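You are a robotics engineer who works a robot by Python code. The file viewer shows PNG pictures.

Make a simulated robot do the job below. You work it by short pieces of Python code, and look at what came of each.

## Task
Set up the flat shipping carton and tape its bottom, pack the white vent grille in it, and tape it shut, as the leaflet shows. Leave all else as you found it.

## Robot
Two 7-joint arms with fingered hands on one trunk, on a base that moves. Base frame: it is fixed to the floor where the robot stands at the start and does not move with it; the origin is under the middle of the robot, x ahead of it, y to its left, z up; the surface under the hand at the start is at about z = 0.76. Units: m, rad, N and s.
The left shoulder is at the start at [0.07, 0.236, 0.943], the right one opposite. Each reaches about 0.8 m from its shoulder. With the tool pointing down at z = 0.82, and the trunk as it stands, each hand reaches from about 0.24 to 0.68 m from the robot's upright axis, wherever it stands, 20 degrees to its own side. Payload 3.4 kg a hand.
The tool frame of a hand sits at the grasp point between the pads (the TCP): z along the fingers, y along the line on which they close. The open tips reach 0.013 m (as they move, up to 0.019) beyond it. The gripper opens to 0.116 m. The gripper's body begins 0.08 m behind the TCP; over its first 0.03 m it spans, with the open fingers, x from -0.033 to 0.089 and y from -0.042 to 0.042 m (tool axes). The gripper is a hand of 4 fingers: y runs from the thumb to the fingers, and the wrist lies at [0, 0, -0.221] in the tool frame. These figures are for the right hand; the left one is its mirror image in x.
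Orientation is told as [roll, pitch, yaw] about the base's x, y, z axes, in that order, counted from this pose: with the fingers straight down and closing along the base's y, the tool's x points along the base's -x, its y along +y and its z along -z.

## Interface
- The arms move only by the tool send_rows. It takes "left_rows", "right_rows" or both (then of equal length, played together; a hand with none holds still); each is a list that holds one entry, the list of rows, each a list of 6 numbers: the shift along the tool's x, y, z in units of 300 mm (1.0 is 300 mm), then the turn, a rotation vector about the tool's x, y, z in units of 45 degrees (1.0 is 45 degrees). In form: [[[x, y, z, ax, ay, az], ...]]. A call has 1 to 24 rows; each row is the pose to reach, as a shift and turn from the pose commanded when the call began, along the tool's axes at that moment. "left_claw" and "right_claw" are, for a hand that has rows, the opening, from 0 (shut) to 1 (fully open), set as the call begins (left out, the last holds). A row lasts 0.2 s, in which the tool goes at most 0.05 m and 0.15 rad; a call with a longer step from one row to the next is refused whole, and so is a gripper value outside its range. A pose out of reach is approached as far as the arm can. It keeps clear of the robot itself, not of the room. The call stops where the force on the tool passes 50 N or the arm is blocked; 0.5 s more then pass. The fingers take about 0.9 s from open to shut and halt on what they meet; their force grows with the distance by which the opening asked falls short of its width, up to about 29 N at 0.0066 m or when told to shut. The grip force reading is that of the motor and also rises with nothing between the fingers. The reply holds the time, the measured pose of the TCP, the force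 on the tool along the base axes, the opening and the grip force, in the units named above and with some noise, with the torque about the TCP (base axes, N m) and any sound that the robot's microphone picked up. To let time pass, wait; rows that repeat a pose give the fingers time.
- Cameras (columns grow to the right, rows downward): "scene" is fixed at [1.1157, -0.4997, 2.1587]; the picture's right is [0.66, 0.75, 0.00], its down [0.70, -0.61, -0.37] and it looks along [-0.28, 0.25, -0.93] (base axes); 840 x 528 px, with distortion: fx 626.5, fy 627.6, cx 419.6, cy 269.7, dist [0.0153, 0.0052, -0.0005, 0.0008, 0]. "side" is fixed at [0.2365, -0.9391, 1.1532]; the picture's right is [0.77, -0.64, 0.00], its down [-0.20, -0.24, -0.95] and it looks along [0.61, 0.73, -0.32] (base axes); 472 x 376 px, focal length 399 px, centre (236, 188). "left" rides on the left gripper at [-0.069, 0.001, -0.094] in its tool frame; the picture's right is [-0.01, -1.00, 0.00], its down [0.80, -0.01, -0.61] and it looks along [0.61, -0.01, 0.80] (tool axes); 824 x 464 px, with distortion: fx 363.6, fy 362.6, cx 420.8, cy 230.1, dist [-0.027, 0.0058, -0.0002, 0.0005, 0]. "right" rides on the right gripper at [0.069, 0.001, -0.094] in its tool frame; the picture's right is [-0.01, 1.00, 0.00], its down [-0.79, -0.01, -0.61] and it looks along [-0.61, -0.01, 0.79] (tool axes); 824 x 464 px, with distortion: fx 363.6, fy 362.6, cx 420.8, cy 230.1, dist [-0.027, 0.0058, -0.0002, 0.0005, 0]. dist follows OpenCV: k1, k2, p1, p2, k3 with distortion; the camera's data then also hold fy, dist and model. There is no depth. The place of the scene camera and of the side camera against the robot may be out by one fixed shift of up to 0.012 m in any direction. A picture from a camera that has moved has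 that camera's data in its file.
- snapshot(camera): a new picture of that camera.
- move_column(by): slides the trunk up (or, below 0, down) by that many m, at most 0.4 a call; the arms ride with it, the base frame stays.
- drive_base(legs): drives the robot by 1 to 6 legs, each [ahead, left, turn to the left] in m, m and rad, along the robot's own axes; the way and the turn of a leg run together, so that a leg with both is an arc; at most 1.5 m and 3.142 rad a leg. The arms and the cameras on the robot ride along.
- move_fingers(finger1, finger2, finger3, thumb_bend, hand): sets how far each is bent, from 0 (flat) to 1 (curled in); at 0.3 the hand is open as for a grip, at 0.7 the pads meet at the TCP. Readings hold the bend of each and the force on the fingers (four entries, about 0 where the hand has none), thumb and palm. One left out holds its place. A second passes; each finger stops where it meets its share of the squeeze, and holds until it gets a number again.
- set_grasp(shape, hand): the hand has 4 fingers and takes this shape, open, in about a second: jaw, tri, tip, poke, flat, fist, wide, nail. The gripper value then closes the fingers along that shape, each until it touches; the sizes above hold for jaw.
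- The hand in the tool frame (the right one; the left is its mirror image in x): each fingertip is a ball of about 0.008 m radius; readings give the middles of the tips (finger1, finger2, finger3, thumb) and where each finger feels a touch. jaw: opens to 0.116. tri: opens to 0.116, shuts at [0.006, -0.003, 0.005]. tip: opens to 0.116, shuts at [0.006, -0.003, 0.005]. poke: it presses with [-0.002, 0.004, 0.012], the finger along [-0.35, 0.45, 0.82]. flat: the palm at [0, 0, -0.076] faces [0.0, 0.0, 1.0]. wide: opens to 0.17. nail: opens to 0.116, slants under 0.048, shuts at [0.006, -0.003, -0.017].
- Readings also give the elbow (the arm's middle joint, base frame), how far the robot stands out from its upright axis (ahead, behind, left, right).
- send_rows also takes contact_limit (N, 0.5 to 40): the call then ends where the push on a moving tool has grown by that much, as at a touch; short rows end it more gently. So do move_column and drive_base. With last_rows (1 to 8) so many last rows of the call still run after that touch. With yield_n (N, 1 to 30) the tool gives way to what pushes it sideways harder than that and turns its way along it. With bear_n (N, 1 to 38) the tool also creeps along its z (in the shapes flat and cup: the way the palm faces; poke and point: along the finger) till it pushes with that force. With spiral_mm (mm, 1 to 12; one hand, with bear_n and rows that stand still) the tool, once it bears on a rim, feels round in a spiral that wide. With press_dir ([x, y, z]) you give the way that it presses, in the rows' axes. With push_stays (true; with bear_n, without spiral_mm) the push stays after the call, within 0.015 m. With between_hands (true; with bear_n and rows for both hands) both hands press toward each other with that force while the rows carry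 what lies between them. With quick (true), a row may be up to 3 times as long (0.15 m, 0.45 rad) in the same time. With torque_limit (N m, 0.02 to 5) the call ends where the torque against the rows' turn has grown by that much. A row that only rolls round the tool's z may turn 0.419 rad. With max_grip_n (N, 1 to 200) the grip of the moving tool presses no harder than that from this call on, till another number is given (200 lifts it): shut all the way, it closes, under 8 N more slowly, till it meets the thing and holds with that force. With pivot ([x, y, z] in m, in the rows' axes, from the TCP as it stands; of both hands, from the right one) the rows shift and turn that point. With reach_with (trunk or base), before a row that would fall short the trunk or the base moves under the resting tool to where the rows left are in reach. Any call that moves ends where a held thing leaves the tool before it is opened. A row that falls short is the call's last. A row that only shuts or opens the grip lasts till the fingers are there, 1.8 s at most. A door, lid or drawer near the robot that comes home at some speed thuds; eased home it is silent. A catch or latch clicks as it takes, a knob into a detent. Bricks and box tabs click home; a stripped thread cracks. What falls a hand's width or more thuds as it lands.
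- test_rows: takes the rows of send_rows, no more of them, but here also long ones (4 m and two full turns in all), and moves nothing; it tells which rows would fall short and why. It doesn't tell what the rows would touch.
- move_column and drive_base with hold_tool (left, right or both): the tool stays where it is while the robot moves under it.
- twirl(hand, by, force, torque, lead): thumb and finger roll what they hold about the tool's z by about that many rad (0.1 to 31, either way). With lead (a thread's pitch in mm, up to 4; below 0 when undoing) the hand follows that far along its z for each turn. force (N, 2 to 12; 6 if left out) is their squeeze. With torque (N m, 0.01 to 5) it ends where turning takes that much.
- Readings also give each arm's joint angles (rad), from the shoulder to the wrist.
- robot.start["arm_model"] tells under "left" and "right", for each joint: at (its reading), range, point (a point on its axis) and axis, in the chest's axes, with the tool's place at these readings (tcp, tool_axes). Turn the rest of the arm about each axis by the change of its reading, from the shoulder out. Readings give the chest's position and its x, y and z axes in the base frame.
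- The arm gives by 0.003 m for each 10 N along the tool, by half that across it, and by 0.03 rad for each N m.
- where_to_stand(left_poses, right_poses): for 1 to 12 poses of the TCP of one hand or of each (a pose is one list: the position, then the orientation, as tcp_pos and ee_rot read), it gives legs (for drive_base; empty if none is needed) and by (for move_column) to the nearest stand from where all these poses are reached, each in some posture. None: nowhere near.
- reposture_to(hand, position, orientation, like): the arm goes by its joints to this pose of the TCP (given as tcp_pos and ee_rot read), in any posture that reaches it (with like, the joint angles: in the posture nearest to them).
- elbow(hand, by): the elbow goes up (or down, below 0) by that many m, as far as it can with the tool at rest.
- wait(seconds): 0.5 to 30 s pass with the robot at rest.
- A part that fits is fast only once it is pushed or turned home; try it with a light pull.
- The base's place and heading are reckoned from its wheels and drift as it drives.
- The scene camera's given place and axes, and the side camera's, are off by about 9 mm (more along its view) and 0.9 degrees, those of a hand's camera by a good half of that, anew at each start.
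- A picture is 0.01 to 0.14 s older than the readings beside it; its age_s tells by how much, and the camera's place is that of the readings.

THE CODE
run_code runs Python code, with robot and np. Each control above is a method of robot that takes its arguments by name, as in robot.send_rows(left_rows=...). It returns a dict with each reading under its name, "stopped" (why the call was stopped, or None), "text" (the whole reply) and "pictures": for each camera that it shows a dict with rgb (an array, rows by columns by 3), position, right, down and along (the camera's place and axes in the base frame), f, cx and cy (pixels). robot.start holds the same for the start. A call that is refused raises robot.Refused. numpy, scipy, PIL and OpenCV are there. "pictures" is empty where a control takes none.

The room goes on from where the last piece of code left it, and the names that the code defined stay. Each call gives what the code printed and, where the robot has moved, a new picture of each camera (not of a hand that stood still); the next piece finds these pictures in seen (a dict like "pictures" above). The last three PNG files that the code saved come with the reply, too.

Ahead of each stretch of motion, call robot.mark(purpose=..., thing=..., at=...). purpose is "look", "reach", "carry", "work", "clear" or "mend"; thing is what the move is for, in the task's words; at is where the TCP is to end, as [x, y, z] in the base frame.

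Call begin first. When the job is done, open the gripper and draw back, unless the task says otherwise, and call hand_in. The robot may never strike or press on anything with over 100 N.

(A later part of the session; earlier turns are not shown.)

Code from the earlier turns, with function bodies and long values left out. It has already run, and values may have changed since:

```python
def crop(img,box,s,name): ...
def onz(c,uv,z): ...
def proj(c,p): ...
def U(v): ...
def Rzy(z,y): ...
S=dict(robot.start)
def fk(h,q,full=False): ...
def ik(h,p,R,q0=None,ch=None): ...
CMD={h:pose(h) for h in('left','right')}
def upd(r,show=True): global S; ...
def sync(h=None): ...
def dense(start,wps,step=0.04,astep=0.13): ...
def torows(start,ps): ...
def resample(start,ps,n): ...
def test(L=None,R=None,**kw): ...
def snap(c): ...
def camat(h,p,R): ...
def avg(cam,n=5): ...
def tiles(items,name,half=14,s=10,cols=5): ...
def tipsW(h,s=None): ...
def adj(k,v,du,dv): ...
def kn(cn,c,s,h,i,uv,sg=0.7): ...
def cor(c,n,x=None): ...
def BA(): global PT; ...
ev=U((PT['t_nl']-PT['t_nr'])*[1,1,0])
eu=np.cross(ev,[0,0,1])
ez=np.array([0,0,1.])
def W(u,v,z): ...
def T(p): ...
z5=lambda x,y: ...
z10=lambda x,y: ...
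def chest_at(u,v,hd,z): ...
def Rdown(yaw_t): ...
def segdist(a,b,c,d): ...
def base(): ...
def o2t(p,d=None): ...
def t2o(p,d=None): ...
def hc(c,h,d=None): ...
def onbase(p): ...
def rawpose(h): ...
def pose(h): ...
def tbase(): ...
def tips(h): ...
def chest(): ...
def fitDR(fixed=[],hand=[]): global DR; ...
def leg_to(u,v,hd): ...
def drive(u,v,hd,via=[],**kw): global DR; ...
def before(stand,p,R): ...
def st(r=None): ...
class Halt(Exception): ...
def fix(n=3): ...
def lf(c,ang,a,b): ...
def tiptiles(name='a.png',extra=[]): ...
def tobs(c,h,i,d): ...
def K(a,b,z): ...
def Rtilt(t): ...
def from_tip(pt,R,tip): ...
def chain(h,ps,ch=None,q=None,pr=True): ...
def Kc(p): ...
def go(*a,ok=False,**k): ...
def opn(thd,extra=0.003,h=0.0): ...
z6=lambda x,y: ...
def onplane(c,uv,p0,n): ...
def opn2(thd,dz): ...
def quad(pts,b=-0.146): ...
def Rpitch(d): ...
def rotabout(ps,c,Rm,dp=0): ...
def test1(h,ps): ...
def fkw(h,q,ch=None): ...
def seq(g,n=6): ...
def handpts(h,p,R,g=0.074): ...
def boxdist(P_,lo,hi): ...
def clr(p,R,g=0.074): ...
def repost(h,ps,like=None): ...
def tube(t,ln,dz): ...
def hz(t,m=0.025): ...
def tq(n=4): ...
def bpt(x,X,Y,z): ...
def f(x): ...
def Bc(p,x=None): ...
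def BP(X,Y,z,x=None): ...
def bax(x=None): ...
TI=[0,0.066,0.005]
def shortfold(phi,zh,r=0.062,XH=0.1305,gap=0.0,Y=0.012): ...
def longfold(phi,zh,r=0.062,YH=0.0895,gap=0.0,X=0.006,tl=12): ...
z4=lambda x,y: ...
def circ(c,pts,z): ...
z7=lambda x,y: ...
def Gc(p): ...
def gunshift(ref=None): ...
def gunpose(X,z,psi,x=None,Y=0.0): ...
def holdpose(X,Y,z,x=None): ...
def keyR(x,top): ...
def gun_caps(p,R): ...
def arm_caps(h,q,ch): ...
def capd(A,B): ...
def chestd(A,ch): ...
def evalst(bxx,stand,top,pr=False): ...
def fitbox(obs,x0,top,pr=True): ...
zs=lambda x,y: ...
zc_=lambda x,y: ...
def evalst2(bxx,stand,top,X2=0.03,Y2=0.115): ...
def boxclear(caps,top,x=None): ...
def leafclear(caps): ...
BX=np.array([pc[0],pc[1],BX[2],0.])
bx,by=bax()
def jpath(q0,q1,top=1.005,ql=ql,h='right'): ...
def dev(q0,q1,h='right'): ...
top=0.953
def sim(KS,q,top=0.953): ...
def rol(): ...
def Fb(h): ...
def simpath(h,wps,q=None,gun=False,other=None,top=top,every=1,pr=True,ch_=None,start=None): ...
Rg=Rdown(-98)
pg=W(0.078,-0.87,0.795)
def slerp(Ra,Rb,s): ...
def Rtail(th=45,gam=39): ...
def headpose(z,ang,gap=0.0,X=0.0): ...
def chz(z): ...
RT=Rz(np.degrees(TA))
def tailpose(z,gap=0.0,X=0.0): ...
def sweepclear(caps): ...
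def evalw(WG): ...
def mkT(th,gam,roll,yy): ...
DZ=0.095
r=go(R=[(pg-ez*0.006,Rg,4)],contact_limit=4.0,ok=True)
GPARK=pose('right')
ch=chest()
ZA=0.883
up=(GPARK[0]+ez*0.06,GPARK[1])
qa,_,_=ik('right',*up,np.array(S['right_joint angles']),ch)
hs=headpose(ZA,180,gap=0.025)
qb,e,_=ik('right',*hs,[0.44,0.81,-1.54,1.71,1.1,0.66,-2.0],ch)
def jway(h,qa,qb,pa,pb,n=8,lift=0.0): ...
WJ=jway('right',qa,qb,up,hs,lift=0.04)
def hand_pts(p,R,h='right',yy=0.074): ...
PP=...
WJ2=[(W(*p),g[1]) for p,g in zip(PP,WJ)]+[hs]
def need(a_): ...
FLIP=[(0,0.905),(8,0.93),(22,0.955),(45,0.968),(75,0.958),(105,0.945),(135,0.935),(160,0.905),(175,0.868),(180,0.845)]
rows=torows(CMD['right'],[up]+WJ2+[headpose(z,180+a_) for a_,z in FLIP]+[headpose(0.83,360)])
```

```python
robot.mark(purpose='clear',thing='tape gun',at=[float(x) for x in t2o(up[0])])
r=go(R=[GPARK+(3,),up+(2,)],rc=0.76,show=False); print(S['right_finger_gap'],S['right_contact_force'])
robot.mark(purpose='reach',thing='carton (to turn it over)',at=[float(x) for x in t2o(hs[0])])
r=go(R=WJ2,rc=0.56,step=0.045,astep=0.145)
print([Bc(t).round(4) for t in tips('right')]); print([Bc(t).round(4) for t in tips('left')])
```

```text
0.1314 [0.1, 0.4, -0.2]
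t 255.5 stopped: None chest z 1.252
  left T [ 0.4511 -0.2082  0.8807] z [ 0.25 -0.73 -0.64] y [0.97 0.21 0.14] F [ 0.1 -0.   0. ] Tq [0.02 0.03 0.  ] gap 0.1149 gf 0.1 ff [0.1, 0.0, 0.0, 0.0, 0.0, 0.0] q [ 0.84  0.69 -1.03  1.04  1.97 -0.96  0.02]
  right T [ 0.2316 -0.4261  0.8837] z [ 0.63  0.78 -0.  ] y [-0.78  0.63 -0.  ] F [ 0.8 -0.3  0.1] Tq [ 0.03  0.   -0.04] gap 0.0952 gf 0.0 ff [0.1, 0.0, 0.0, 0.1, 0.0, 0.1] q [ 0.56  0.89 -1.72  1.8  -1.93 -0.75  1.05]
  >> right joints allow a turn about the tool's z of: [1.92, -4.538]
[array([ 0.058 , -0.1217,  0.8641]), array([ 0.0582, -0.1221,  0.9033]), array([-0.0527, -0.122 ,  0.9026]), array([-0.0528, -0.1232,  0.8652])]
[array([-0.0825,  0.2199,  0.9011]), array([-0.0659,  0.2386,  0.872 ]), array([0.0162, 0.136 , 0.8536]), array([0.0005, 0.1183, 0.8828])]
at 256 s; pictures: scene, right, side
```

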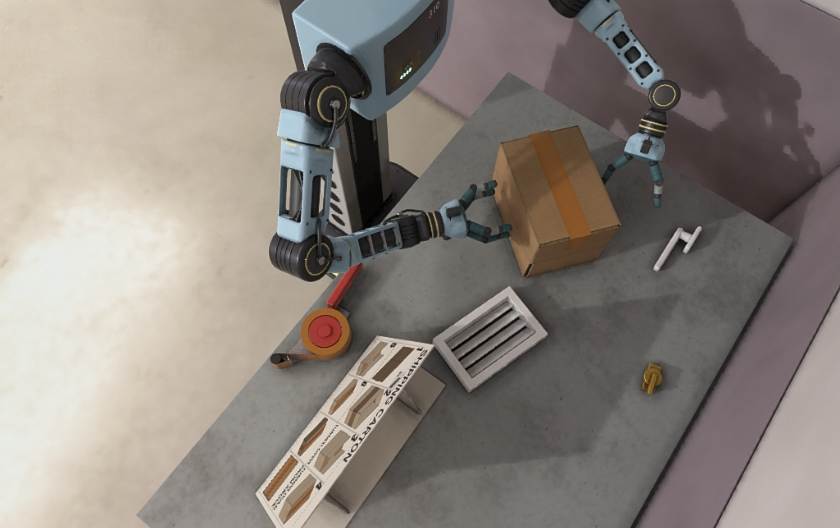

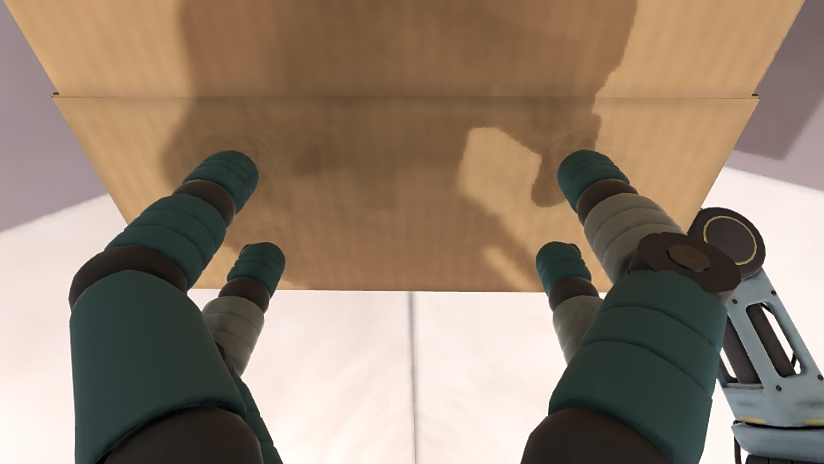

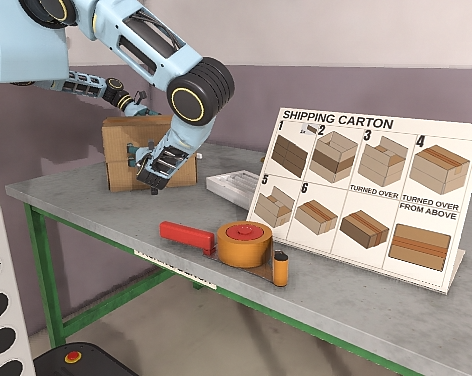

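```python
sync()
b=avg('right',3); c=hc(b,'right')
for uv in[(53,97),(759,98)]: print(Bc(onz(c,uv,0.8505)),Bc(onplane(c,uv,BP(0,-0.0915,0.9),by)))
cs,cd=fix(); it=[]
for nm,c_ in (('sc',cs),):
    for X in(-1,1):
        for Y in(-1,1):
            uv=proj(c_,BP(X*0.1315,Y*0.0915,0.953)); it.append((c_['rgb'],uv,f'{nm} {X} {Y} {uv.round(1)}'))
tiles(it,'a.png',half=14,s=10,cols=4)
FLIP=[(0,0.905),(8,0.93),(22,0.955),(45,0.968),(75,0.958),(105,0.945),(135,0.935),(160,0.905),(175,0.868),(180,0.845)]
FR=[headpose(ZA,180)]+[headpose(z,180-a_) for a_,z in FLIP]+[headpose(0.83,0)]
FLt=[tailpose(ZA)]+[tailpose(z) for a_,z in FLIP]+[tailpose(0.83)]
print(robot.test_rows(right_rows=[torows(CMD['right'],FR)],left_rows=[torows(CMD['left'],FLt)])['text'])
o=simpath('right',FR,every=4)
```

```text
[-0.1349 -0.0844  0.8505] [-0.1276 -0.0915  0.8484]
[ 0.1322 -0.0857  0.8505] [ 0.1268 -0.0915  0.8488]
every row is in reach
left fingertips at the last pose, as now bent (base frame): [[0.969, 0.326, 0.848], [0.961, 0.349, 0.819], [0.844, 0.292, 0.802], [0.851, 0.268, 0.831]]
right fingertips at the last pose, as now bent (base frame): [[0.816, 0.065, 0.849], [0.816, 0.065, 0.811], [0.716, 0.113, 0.811], [0.715, 0.112, 0.849]]
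0 [ 0.248 -0.41   0.883] [ 0.57  0.82 -1.7   1.75 -1.9  -0.72  1.05] 0.0 leaf/box/chest/other [0.166 0.019 0.145 9.   ]
4 [ 0.248 -0.41   0.942] [ 0.57  0.95 -1.61  1.99 -1.76 -0.6   0.64] 0.0 leaf/box/chest/other [0.18  0.019 0.103 9.   ]
8 [ 0.248 -0.41   0.965] [ 0.56  0.99 -1.56  2.07 -1.7  -0.55  0.15] 0.0 leaf/box/chest/other [0.188 0.019 0.091 9.   ]
12 [ 0.248 -0.41   0.962] [ 0.54  0.98 -1.54  2.06 -1.72 -0.55 -0.25] 0.0 leaf/box/chest/other [0.187 0.019 0.092 9.   ]
16 [ 0.248 -0.41   0.953] [ 0.51  0.97 -1.53  2.03 -1.77 -0.55 -0.64] 0.0 leaf/box/chest/other [0.185 0.019 0.097 9.   ]
20 [ 0.248 -0.41   0.943] [ 0.48  0.95 -1.5   1.99 -1.82 -0.55 -1.02] 0.0 leaf/box/chest/other [0.182 0.019 0.103 9.   ]
24 [ 0.248 -0.41   0.935] [ 0.44  0.93 -1.47  1.96 -1.87 -0.55 -1.4 ] 0.0 leaf/box/chest/other [0.181 0.019 0.108 9.   ]
28 [ 0.248 -0.41   0.905] [ 0.4   0.87 -1.47  1.84 -1.99 -0.58 -1.74] 0.0 leaf/box/chest/other [0.175 0.019 0.128 9.   ]
32 [ 0.248 -0.41   0.845] [ 0.38  0.74 -1.51  1.57 -2.16 -0.69 -1.92] 0.0 leaf/box/chest/other [0.16  0.019 0.176 9.   ]
at 256 s; pictures: scene, side, a.png
```

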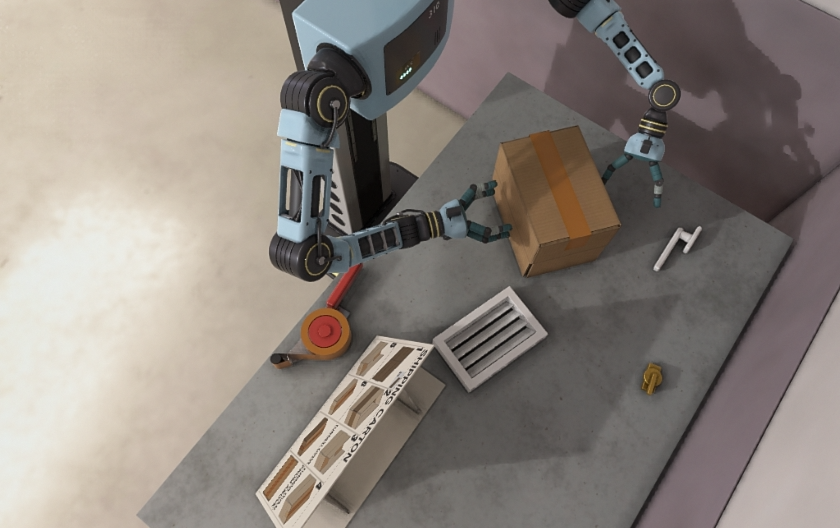

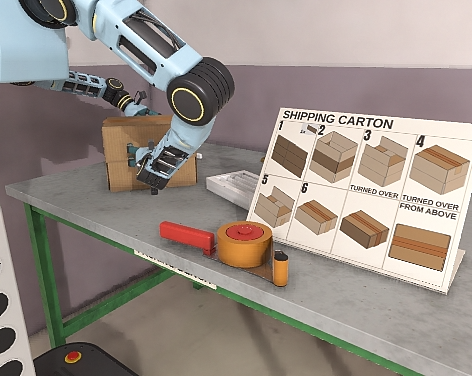

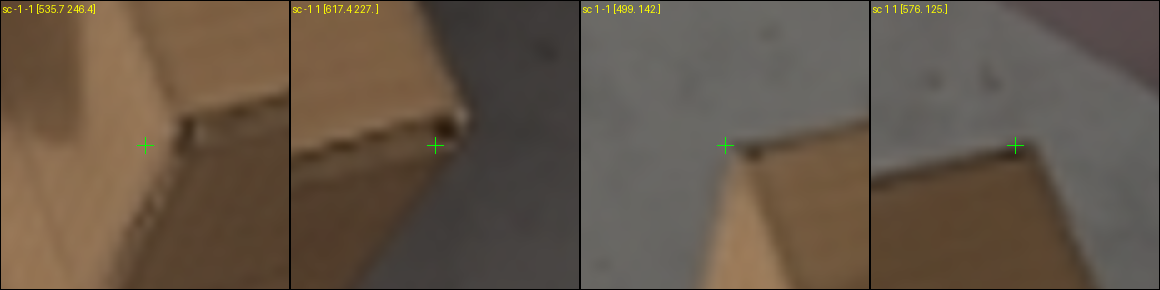

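```python
pc=T(BP(0,0.0042,0)); BX=np.array([pc[0],pc[1],BX[2]+0.3,0.]); bx,by=bax(); RL=Rzy(-ez,-bx); RR=Rzy(-ez,bx)
robot.mark(purpose='reach',thing='carton (to turn it over)',at=[float(x) for x in t2o(headpose(ZA,180)[0])])
r=go(L=[tailpose(ZA,0.002)+(2,),tailpose(ZA,-0.003)+(2,),tailpose(ZA,-0.003)+(2,)],R=[headpose(ZA,180,0.002)+(2,),headpose(ZA,180,-0.002)+(2,),headpose(ZA,180,-0.002)+(2,)])
print(Fb('right'),Fb('left')); print([Bc(t).round(4) for t in tips('right')]); print([Bc(t).round(4) for t in tips('left')])
```

```text
t 257.3 stopped: None chest z 1.2513
  left T [ 0.4411 -0.2176  0.8823] z [ 0.24 -0.73 -0.64] y [0.97 0.21 0.14] F [7.8 8.2 1.6] Tq [-0.05  0.11 -0.3 ] gap 0.116 gf 0.1 ff [0.0, 0.0, 0.1, 0.1, 12.2, 0.0] q [ 0.82  0.72 -1.03  1.12  1.96 -0.93  0.06]
  right T [ 0.2505 -0.4094  0.8821] z [0.63 0.78 0.  ] y [-0.78  0.63 -0.  ] F [-9.9 -8.2  4.2] Tq [ 0.05 -0.12 -0.03] gap 0.0945 gf 0.1 ff [2.5, 2.7, 5.2, 0.0, 1.2, 0.0] q [ 0.57  0.82 -1.7   1.74 -1.9  -0.72  1.05]
  >> left_mean force: [4.06, 9.96, 2.1]
  >> left_touch: [-, -, -, [-0.0229, -0.0682, 0.0123]]
  >> right_mean force: [-5.19, -9.37, 3.06]
  >> right_touch: [[0.0183, 0.0597, 0.0108], [-0.018, 0.0604, 0.0114], [-0.0176, -0.0601, 0.0123], [0.0181, -0.0578, 0.0123]]
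  >> left joints allow a turn about the tool's z of: [2.967, -3.316]
  >> right joints allow a turn about the tool's z of: [1.92, -4.538]
[  2.6 -12.5   4.2] [-1.  11.2  1.6]
[array([ 0.0552, -0.1015,  0.8621]), array([ 0.0553, -0.1019,  0.9008]), array([-0.0564, -0.1016,  0.901 ]), array([-0.0564, -0.1027,  0.8636])]
[array([-0.082 ,  0.2015,  0.9027]), array([-0.0655,  0.2204,  0.8736]), array([0.0176, 0.1186, 0.8552]), array([-0.0024,  0.1032,  0.8836])]
at 257 s; pictures: scene, right, left, side
```

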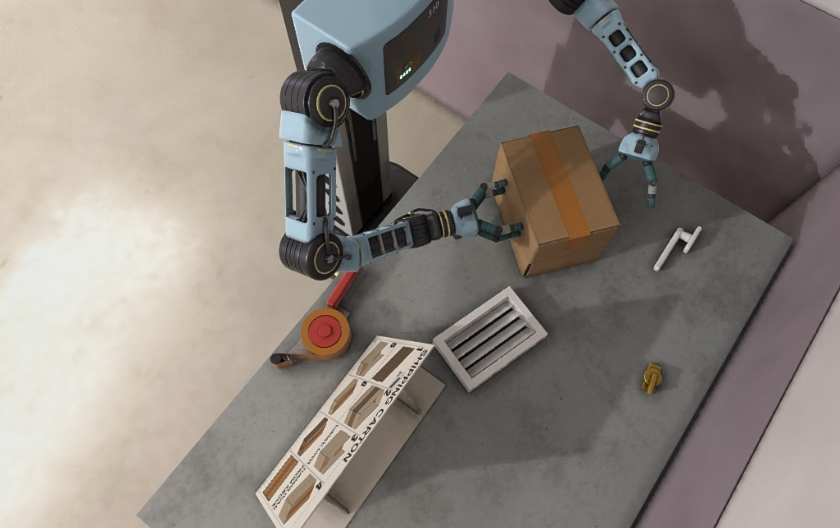

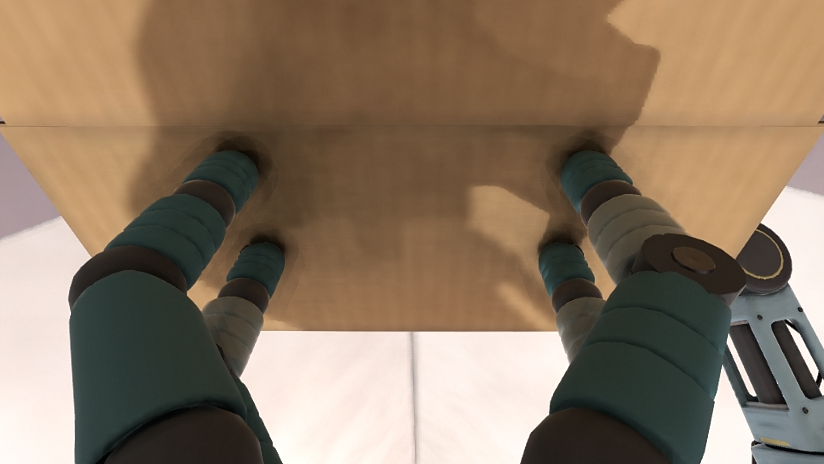

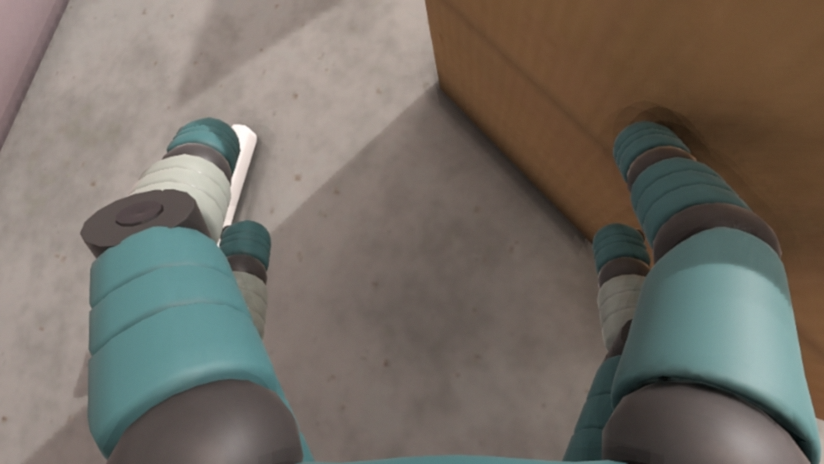

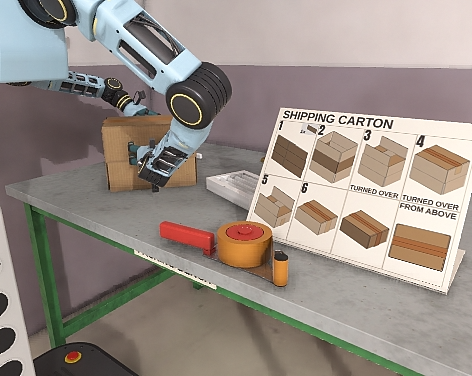

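```python
GR_,GL_=-0.002,-0.0022
def flip(keys):
    L=[];R=[];a0,z0=flip.at
    for a_,z in keys:
        n=max(1,int(np.ceil(max(abs(a_-a0)/8.0,abs(z-z0)/0.025)))); L.append(tailpose(z,GL_)+(n,)); R.append(headpose(z,180-a_,GR_)+(n,)); a0,z0=a_,z
    flip.at=(a0,z0); return go(L=L,R=R,show=False)
flip.at=(0,ZA)
robot.mark(purpose='work',thing='turn the carton over',at=[float(x) for x in t2o(headpose(0.83,0)[0])])
r=flip(FLIP[:4]); print(Fb('right'),Fb('left'),S['right_finger forces'],S['right_ft_torque'],S['left_ft_torque'],r.get('heard'))
cs,cd=fix(2); crop(cd['rgb'],(40,40,260,210),4,'a.png')
assert Fb('left')[1]>5 and sum(f>0.5 for f in S['right_finger forces'])>=2
r=flip(FLIP[4:]); st(r); print(Fb('right'),Fb('left'))
```

```text
[  0.6 -16.    0.2] [-0.1 17.4 -1.8] [1.1, 6.9, 5.9, 0.0, 2.7, 0.0] [0.16, -0.04, 0.11] [0.08, -0.1, -0.45] None
t 264.0 stopped: None chest z 1.252
  left T [ 0.4405 -0.2169  0.8433] z [ 0.25 -0.72 -0.64] y [0.97 0.21 0.14] F [ 7.7  9.3 -0.5] Tq [ 0.03 -0.06 -0.28] gap 0.116 gf 0.2 ff [0.1, 0.1, 0.0, 0.1, 10.7, 0.0] q [ 0.78  0.64 -1.01  0.98  1.96 -0.92 -0.06]
  right T [ 0.2507 -0.407   0.8437] z [ 0.63  0.78 -0.  ] y [ 0.78 -0.63 -0.  ] F [-6.5 -8.3 -1. ] Tq [ 0.09 -0.06  0.03] gap 0.0925 gf 0.8 ff [4.3, 0.7, 2.8, 0.0, 2.8, 0.0] q [ 0.37  0.74 -1.5   1.57 -2.18 -0.69 -1.91]
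  >> left_touch: [-, -, -, [-0.0224, -0.0732, 0.0084]]
  >> right_touch: [[0.0223, 0.0598, 0.0115], [-0.0207, 0.0563, 0.0113], [-0.0192, -0.057, 0.0119], [0.0209, -0.0604, 0.0113]]
  >> left joints allow a turn about the tool's z of: [2.967, -3.142]
  >> right joints allow a turn about the tool's z of: [5.061, -1.396]
[ -0.1 -10.5  -1. ] [-0.1 12.1 -0.5]
at 264 s; pictures: scene, right, left, side, a.png
```

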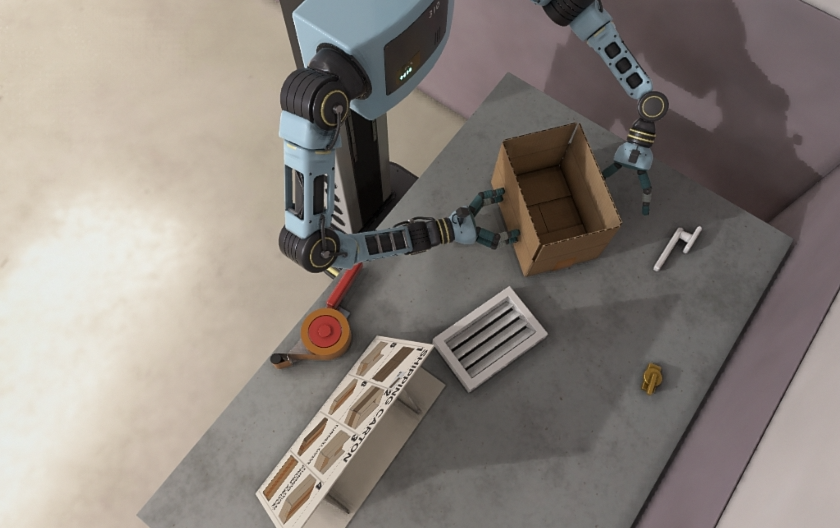

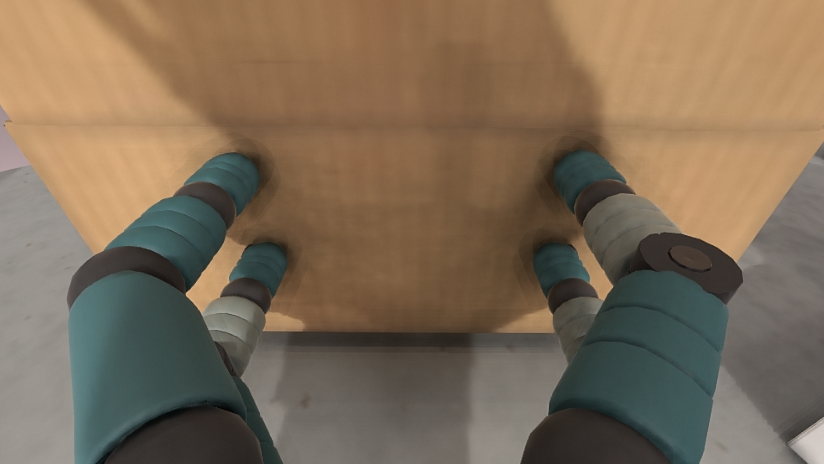

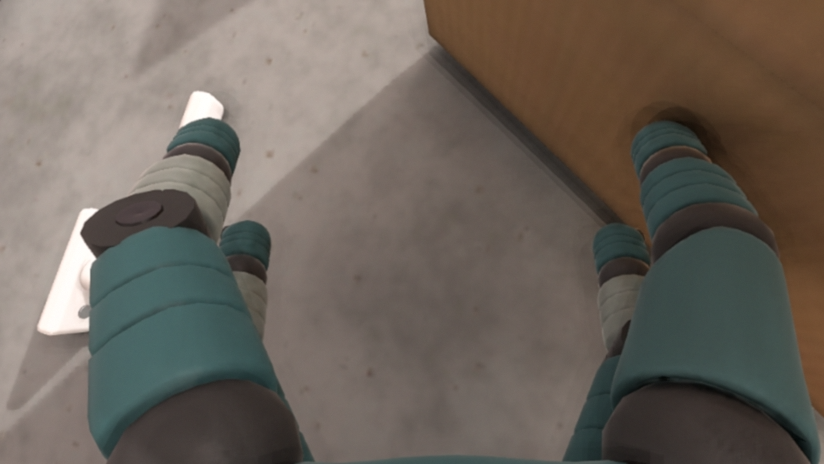

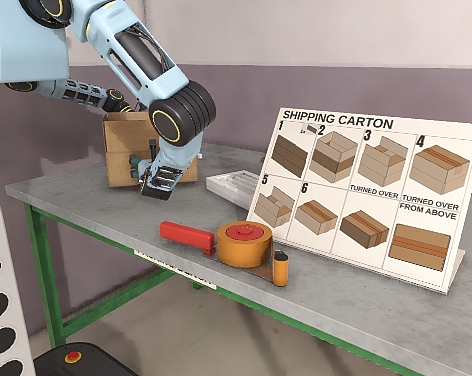

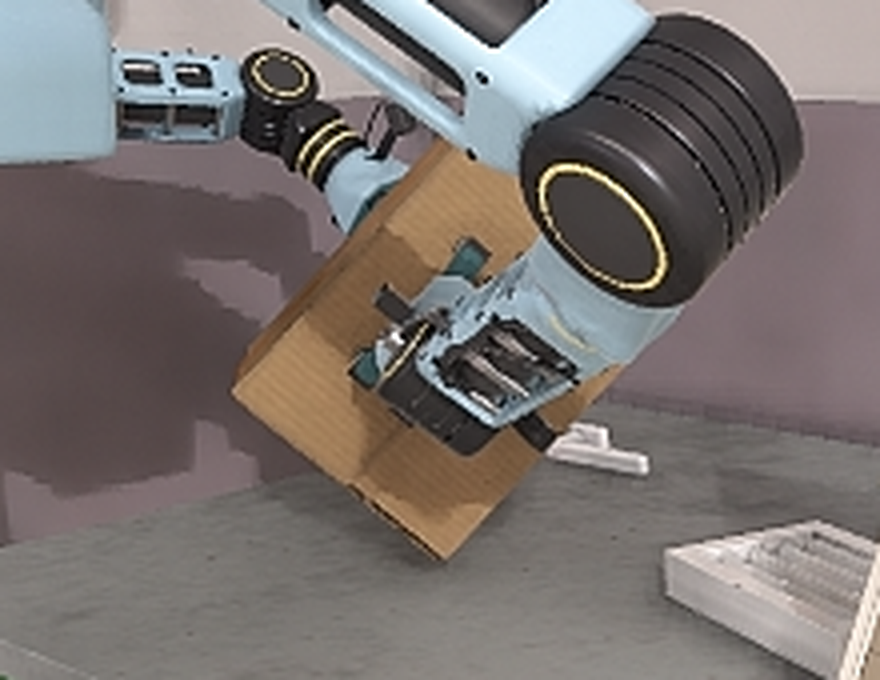

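```python
robot.mark(purpose='carry',thing='carton',at=[float(x) for x in t2o(headpose(0.831,0)[0])])
r=go(L=[tailpose(0.8315,GL_)+(3,)],R=[headpose(0.8315,0,GR_)+(3,)],show=False); print(Fb('right'),Fb('left'),T(pose('right')[0]),r.get('heard'))
robot.mark(purpose='clear',thing='carton',at=[float(x) for x in t2o(headpose(0.85,0,0.025)[0])])
r=go(L=[tailpose(0.8315,0.005)+(2,),tailpose(0.85,0.016)+(1,)],R=[headpose(0.8315,0,0.004)+(2,),headpose(0.85,0,0.025)+(1,)])
cs,cd=fix(); crop(cs['rgb'],(470,110,650,290),6,'a.png'); crop(cs['rgb'],(420,275,560,400),8,'b.png')
```

```text
[ -0.1 -10.6   1.5] [ 0.8 10.7 -1.2] [ 0.2507 -0.4084  0.8315] None
t 267.1 stopped: None chest z 1.252
  left T [ 0.4515 -0.2079  0.8471] z [ 0.25 -0.73 -0.64] y [0.97 0.21 0.13] F [ 0.9  0.3 -1. ] Tq [-0.01 -0.01 -0.01] gap 0.1152 gf 0.1 ff [0.0, 0.0, 0.0, 0.0, 0.0, 0.1] q [ 0.8   0.61 -0.99  0.9   1.96 -0.97 -0.09]
  right T [ 0.2355 -0.4277  0.8491] z [ 0.62  0.78 -0.  ] y [ 0.78 -0.62 -0.  ] F [ 0.8 -1.  -0.5] Tq [ 0.02 -0.04 -0.01] gap 0.0947 gf 0.0 ff [0.0, 0.0, 0.0, 0.0, 0.0, 0.1] q [ 0.35  0.81 -1.5   1.63 -2.19 -0.71 -1.91]
  >> left joints allow a turn about the tool's z of: [2.793, -3.142]
  >> right joints allow a turn about the tool's z of: [5.061, -1.396]
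at 267 s; pictures: scene, right, left, side, a.png, b.png
```

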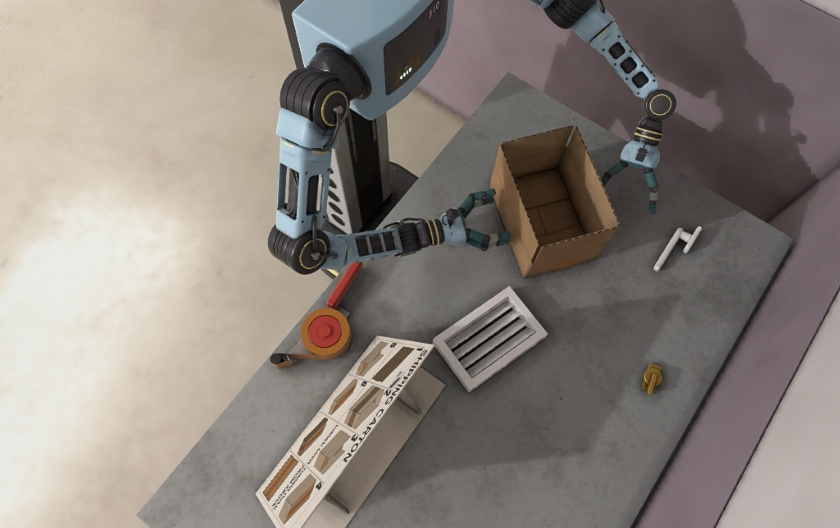

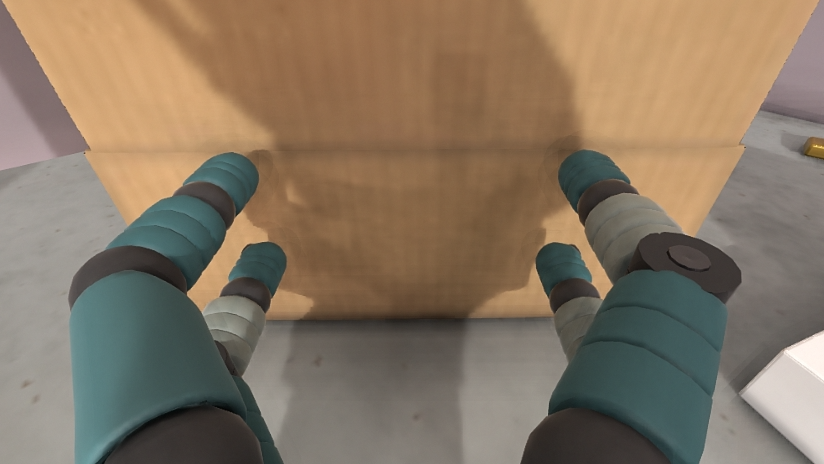

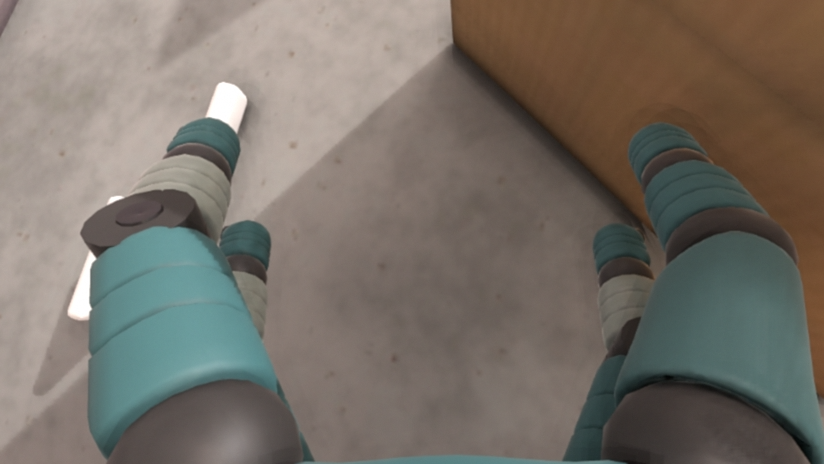

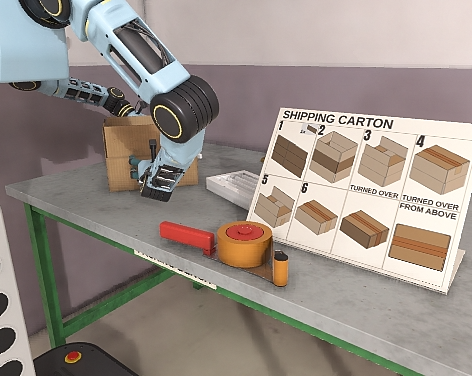

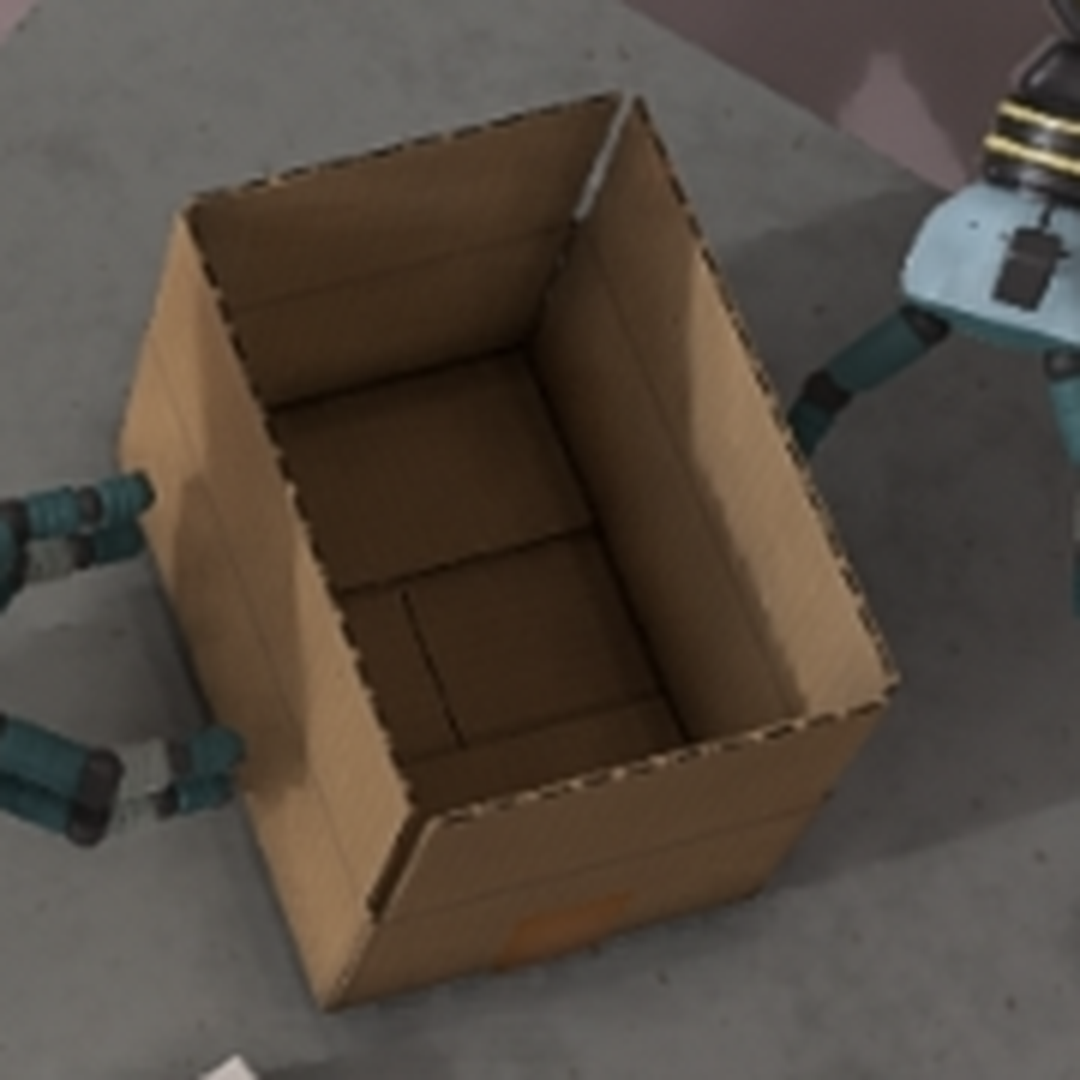

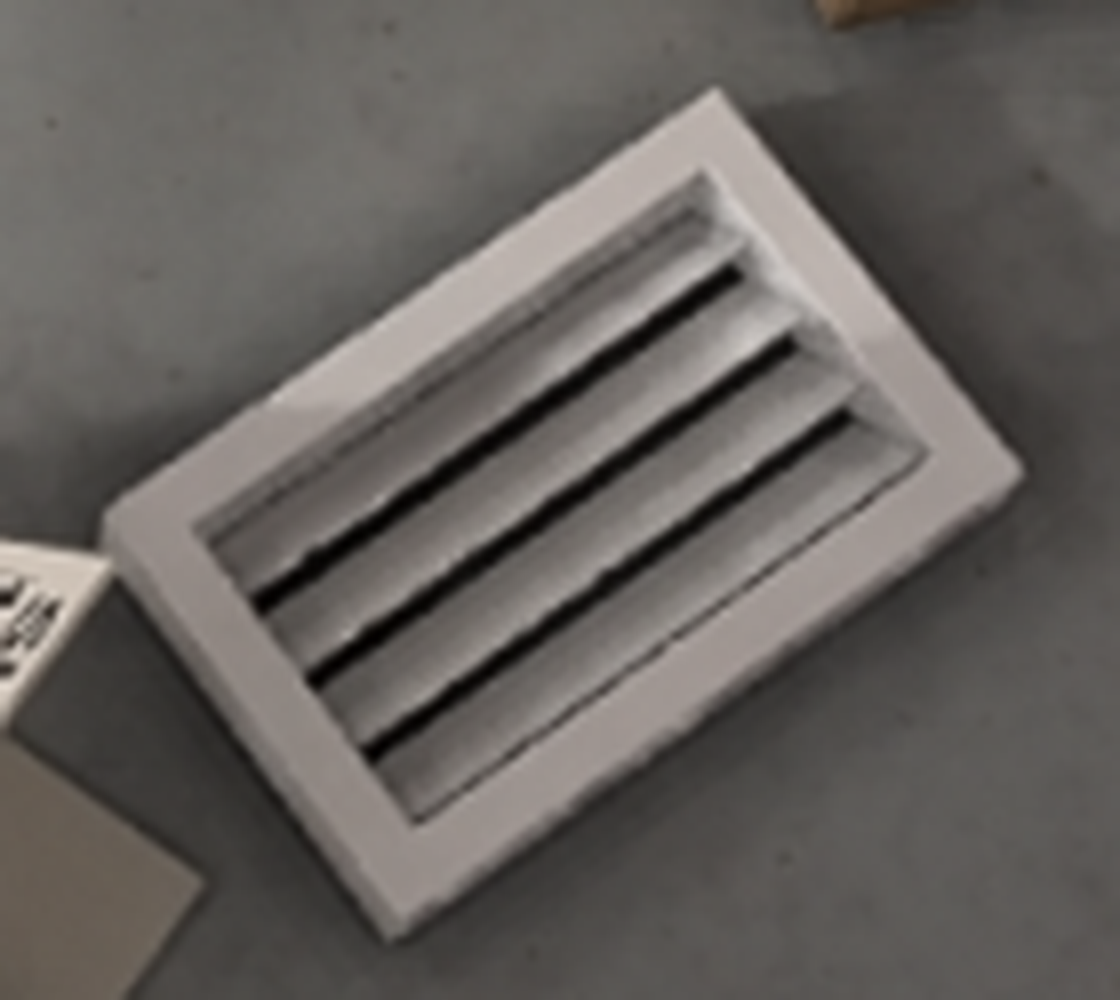

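```python
gc=[onz(cs,(420+x/8,275+y/8),0.796) for x,y in[(717,88),(1024,468),(392,925),(104,512)]]
print([T(p).round(4) for p in gc]); GC=np.mean(gc,0); gx=U(gc[0]+gc[1]-gc[2]-gc[3]); gy=np.cross(gx,ez)
print('grille',T(GC),np.linalg.norm(gc[0]+gc[1]-gc[2]-gc[3])/2,(gc[1]+gc[2]-gc[0]-gc[3])@gy/2,np.degrees(np.arctan2(gy@ev,gy@eu)))
print('bottom corners',[Bc(onz(cs,(470+x/6,110+y/6),0.762)).round(4) for x,y in[(328,1010),(758,888),(120,455)]])
print('flap tops',[Bc(onz(cs,(470+x/6,110+y/6),0.952)).round(4) for x,y in[(182,212),(414,808),(432,818),(893,698),(897,680),(640,98),(620,93),(192,198)]])
print(TI)
ch=chest(); ZH2,ZL2=0.8605,0.8635
RG=Rzy(-ez,gy); look=(GC+ez*0.085+gx*0.0,RG)
p0,R0_=CMD['right']
WR=[(p0+ez*0.04-by*0.02-bx*0.03,slerp(R0_,RG,0.2)),(W(0.31,-0.58,0.905),slerp(R0_,RG,0.65)),look]
o=simpath('right',WR,every=2,top=0.955)
pl,Rl=CMD['left']; pf=shortfold(0,ZH2,gap=0.015)[0]; print(Bc(pf[0]))
WL=[(BP(0.03,0.18,0.92),slerp(Rl,RL,0.35)),(BP(0.19,0.16,0.945),slerp(Rl,RL,0.85)),(BP(0.23,0.08,0.935),RL),pf]
o=simpath('left',WL,every=2,top=0.955)
for h,wp in(('left',WL),('right',WR)):
    print(h,[round(boxdist(np.array([Bc(x) for x in hand_pts(*g,h)]),np.array([-0.132,-0.092,0]),np.array([0.132,0.092,0.955])),3) for g in dense(CMD[h],wp)])
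t=test(L=WL,R=WR)
```

```text
[array([ 0.3502, -0.5293,  0.796 ]), array([ 0.4822, -0.5727,  0.796 ]), array([ 0.412 , -0.7842,  0.796 ]), array([ 0.2813, -0.7374,  0.796 ])]
grille [ 0.3814 -0.6559  0.796 ] 0.2210636156757184 0.1388872775887471 -18.342018788747225
bottom corners [array([-0.1339, -0.0879,  0.762 ]), array([-0.1276,  0.0965,  0.762 ]), array([ 0.1254, -0.0949,  0.762 ])]
flap tops [array([ 0.1236, -0.0944,  0.952 ]), array([-0.1285, -0.088 ,  0.952 ]), array([-0.1337, -0.0831,  0.952 ]), array([-0.1309,  0.0906,  0.952 ]), array([-0.1246,  0.0946,  0.952 ]), array([0.128 , 0.0889, 0.952 ]), array([0.132 , 0.0823, 0.952 ]), array([ 0.1284, -0.0889,  0.952 ])]
[0, 0.066, 0.005]
0 [ 0.239 -0.438  0.863] [ 0.36  0.91 -1.45  1.78 -2.11 -0.53 -1.98] 0.0 leaf/box/chest/other [0.157 0.05  0.147 9.   ]
2 [ 0.246 -0.461  0.89 ] [ 0.3   1.08 -1.23  2.02 -1.8  -0.16 -2.26] 0.0 leaf/box/chest/other [0.158 0.06  0.124 9.   ]
4 [ 0.267 -0.501  0.895] [ 0.16  1.12 -0.88  2.09 -2.    0.27 -2.03] 0.0 leaf/box/chest/other [0.137 0.071 0.154 9.   ]
6 [ 0.289 -0.54   0.9  ] [ 0.33  1.15 -0.86  2.07 -1.91  0.6  -2.03] 0.0 leaf/box/chest/other [0.118 0.083 0.197 9.   ]
8 [ 0.31  -0.58   0.905] [ 0.51  1.1  -0.86  1.97 -1.87  0.95 -2.07] 0.0 leaf/box/chest/other [0.098 0.1   0.24  9.   ]
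10 [ 0.339 -0.61   0.895] [ 0.69  0.96 -0.93  1.77 -1.91  1.23 -2.13] 0.0 leaf/box/chest/other [0.086 0.089 0.284 9.   ]
12 [ 0.367 -0.641  0.886] [ 0.85  0.81 -1.02  1.52 -1.99  1.44 -2.23] 0.0 leaf/box/chest/other [0.079 0.09  0.321 9.   ]
[0.221  0.012  0.9275]
0 [ 0.44  -0.196  0.866] [ 0.84  0.68 -1.03  1.    1.91 -1.01 -0.03] 0.0 leaf/box/chest/other [0.595 0.037 0.386 9.   ]
2 [ 0.417 -0.177  0.902] [ 0.92  0.82 -1.09  1.22  1.79 -1.11  0.06] 0.0 leaf/box/chest/other [0.597 0.043 0.359 9.   ]
4 [ 0.379 -0.15   0.925] [ 0.97  0.96 -1.13  1.45  1.69 -1.22  0.1 ] 0.0 leaf/box/chest/other [0.604 0.044 0.327 9.   ]
6 [ 0.324 -0.116  0.935] [ 0.97  1.14 -1.16  1.72  1.58 -1.3   0.09] 0.0 leaf/box/chest/other [0.621 0.051 0.287 9.   ]
8 [ 0.269 -0.082  0.945] [ 0.97  1.32 -1.19  1.97  1.47 -1.37  0.07] 0.0 leaf/box/chest/other [0.647 0.053 0.233 9.   ]
10 [ 0.215 -0.107  0.938] [ 0.94  1.37 -1.23  2.22  1.34 -1.39  0.21] 0.0 leaf/box/chest/other [0.625 0.018 0.167 9.   ]
12 [ 0.17  -0.149  0.931] [ 0.9   1.32 -1.28  2.4   1.2  -1.45  0.42] 0.0 leaf/box/chest/other [0.585 0.018 0.109 9.   ]
left [np.float64(0.012), np.float64(0.015), np.float64(0.018), np.float64(0.022), np.float64(0.022), np.float64(0.029), np.float64(0.06), np.float64(0.056), np.float64(0.046), np.float64(0.017), np.float64(0.009), np.float64(0.024), np.float64(0.02), np.float64(0.015)]
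right [np.float64(0.03), np.float64(0.032), np.float64(0.034), np.float64(0.038), np.float64(0.043), np.float64(0.054), np.float64(0.07), np.float64(0.087), np.float64(0.097), np.float64(0.095), np.float64(0.092), np.float64(0.094), np.float64(0.097), np.float64(0.099)]
every row is in reach
left fingertips at the last pose, as now bent (base frame): [[0.667, 0.241, 0.923], [0.683, 0.275, 0.923], [0.564, 0.331, 0.923], [0.548, 0.297, 0.923]]
right fingertips at the last pose, as now bent (base frame): [[1.01, -0.107, 0.876], [1.007, -0.145, 0.876], [0.897, -0.137, 0.876], [0.899, -0.1, 0.877]]
at 267 s; pictures: scene, side
```

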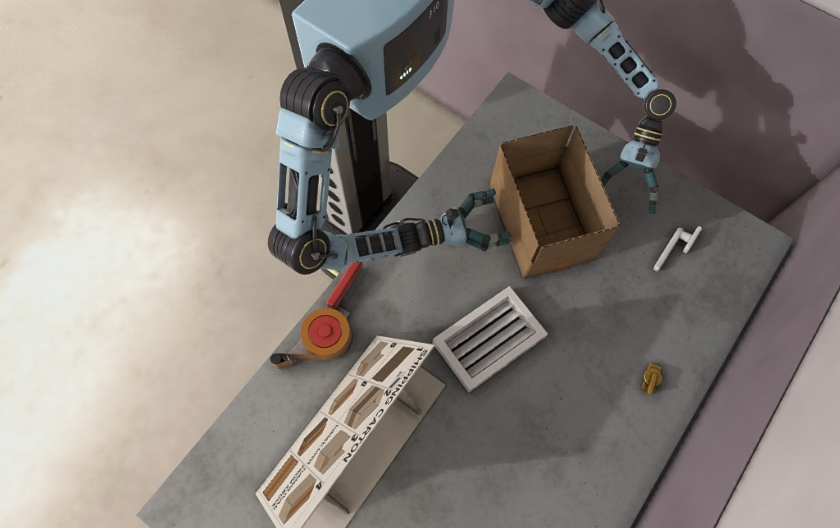

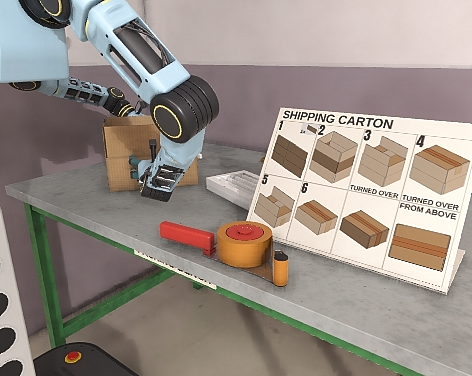

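```python
pc=T(BP(-0.0015,0.0,0)); BX=np.array([pc[0],pc[1],BX[2]-1.4,0.]); bx,by=bax(); RL=Rzy(-ez,-bx); RR=Rzy(-ez,bx)
print('flap tops',[Bc(onz(cs,(470+x/6,110+y/6),0.952)).round(4)[:2] for x,y in[(182,212),(414,808),(432,818),(893,698),(897,680),(640,98),(620,93),(192,198)]])
RG=Rzy(-ez,-gy); look=(GC+ez*0.085+gx*0.015,RG)
p0,R0_=CMD['right']; qa=np.array(S['right_joint angles'])
qb,e,_=ik('right',*look,[0.9,0.8,-1.1,1.5,1.2,-1.5,-2.2],ch); print(qb.round(2),e)
def boxd(g,h,top=0.955): return boxdist(np.array([Bc(x) for x in hand_pts(*g,h)]),np.array([-0.132,-0.092,0]),np.array([0.132,0.092,top]))
for q6m in(0,0.5):
  print('q6 relief',q6m)
  for s in np.linspace(0,1,11):
    q=qa+(qb-qa)*s; q[5]+=q6m*np.sin(np.pi*s); p,R,_=fkw('right',q,ch); Q=hand_pts(p,R)
    print(round(s,1),T(p).round(3),'z',(RT.T@R[:,2]).round(2),'x',(RT.T@R[:,0]).round(2),'minz',Q[:,2].min().round(3),'box',round(boxd((p,R),'right'),3),'leaf',round(leafclear([(x,x+1e-4,0) for x in Q]),3),q[5].round(2))
```

```text
flap tops [array([ 0.1227, -0.0974]), array([-0.1291, -0.0849]), array([-0.1342, -0.0799]), array([-0.1271,  0.0938]), array([-0.1208,  0.0976]), array([0.1316, 0.0857]), array([0.1354, 0.079 ]), array([ 0.1277, -0.0921])]
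[ 0.98  0.69 -1.13  1.35  1.13 -1.5  -2.26] 1.6593111273915344e-06
q6 relief 0
0.0 [ 0.234 -0.43   0.851] z [0.63 0.78 0.  ] x [-0.  0.  1.] minz 0.82 box 0.028 leaf 0.22 -0.71
0.1 [ 0.313 -0.475  0.871] z [0.81 0.58 0.04] x [ 0.05 -0.14  0.99] minz 0.831 box 0.0 leaf 0.203 -0.79
0.2 [ 0.378 -0.532  0.886] z [0.94 0.34 0.04] x [ 0.07 -0.29  0.95] minz 0.836 box 0.0 leaf 0.193 -0.87
0.3 [ 0.426 -0.593  0.894] z [ 1.    0.08 -0.02] x [ 0.05 -0.44  0.9 ] minz 0.834 box 0.073 leaf 0.152 -0.95
0.4 [ 0.455 -0.652  0.892] z [ 0.98 -0.17 -0.12] x [ 0.   -0.57  0.82] minz 0.825 box 0.153 leaf 0.117 -1.03
0.5 [ 0.466 -0.7    0.884] z [ 0.89 -0.37 -0.27] x [-0.06 -0.68  0.73] minz 0.813 box 0.162 leaf 0.099 -1.11
0.6 [ 0.462 -0.73   0.87 ] z [ 0.74 -0.49 -0.46] x [-0.13 -0.78  0.62] minz 0.8 box 0.153 leaf 0.084 -1.19
0.7 [ 0.449 -0.739  0.856] z [ 0.56 -0.51 -0.65] x [-0.19 -0.85  0.49] minz 0.793 box 0.155 leaf 0.079 -1.26
0.8 [ 0.429 -0.724  0.849] z [ 0.37 -0.42 -0.83] x [-0.25 -0.9   0.35] minz 0.799 box 0.168 leaf 0.078 -1.34
0.9 [ 0.407 -0.69   0.856] z [ 0.18 -0.24 -0.95] x [-0.29 -0.94  0.18] minz 0.823 box 0.164 leaf 0.078 -1.42
1.0 [ 0.386 -0.642  0.881] z [-0. -0. -1.] x [-0.31 -0.95 -0.  ] minz 0.871 box 0.113 leaf 0.083 -1.5
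q6 relief 0.5
0.0 [ 0.234 -0.43   0.851] z [0.63 0.78 0.  ] x [-0.  0.  1.] minz 0.82 box 0.028 leaf 0.22 -0.71
0.1 [ 0.302 -0.462  0.841] z [ 0.76  0.64 -0.1 ] x [ 0.17 -0.05  0.98] minz 0.8 box 0.0 leaf 0.203 -0.63
0.2 [ 0.356 -0.495  0.837] z [ 0.84  0.51 -0.19] x [ 0.31 -0.17  0.93] minz 0.785 box 0.0 leaf 0.193 -0.57
0.3 [ 0.401 -0.526  0.84 ] z [ 0.89  0.38 -0.26] x [ 0.4  -0.35  0.85] minz 0.777 box 0.0 leaf 0.185 -0.54
0.4 [ 0.44  -0.559  0.848] z [ 0.91  0.25 -0.32] x [ 0.41 -0.55  0.73] minz 0.778 box 0.058 leaf 0.178 -0.55
0.5 [ 0.471 -0.594  0.857] z [ 0.91  0.11 -0.39] x [ 0.34 -0.74  0.58] minz 0.783 box 0.123 leaf 0.164 -0.61
0.6 [ 0.49  -0.63   0.862] z [ 0.87 -0.04 -0.5 ] x [ 0.2  -0.88  0.42] minz 0.788 box 0.152 leaf 0.145 -0.71
0.7 [ 0.491 -0.661  0.86 ] z [ 0.75 -0.15 -0.64] x [ 0.03 -0.96  0.27] minz 0.792 box 0.155 leaf 0.13 -0.86
0.8 [ 0.472 -0.676  0.855] z [ 0.56 -0.2  -0.8 ] x [-0.14 -0.98  0.15] minz 0.8 box 0.168 leaf 0.114 -1.05
0.9 [ 0.434 -0.669  0.858] z [ 0.3  -0.15 -0.94] x [-0.26 -0.96  0.07] minz 0.823 box 0.143 leaf 0.097 -1.27
1.0 [ 0.386 -0.642  0.881] z [-0. -0. -1.] x [-0.31 -0.95 -0.  ] minz 0.871 box 0.113 leaf 0.083 -1.5
at 267 s; pictures: none, as the robot has not moved
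```

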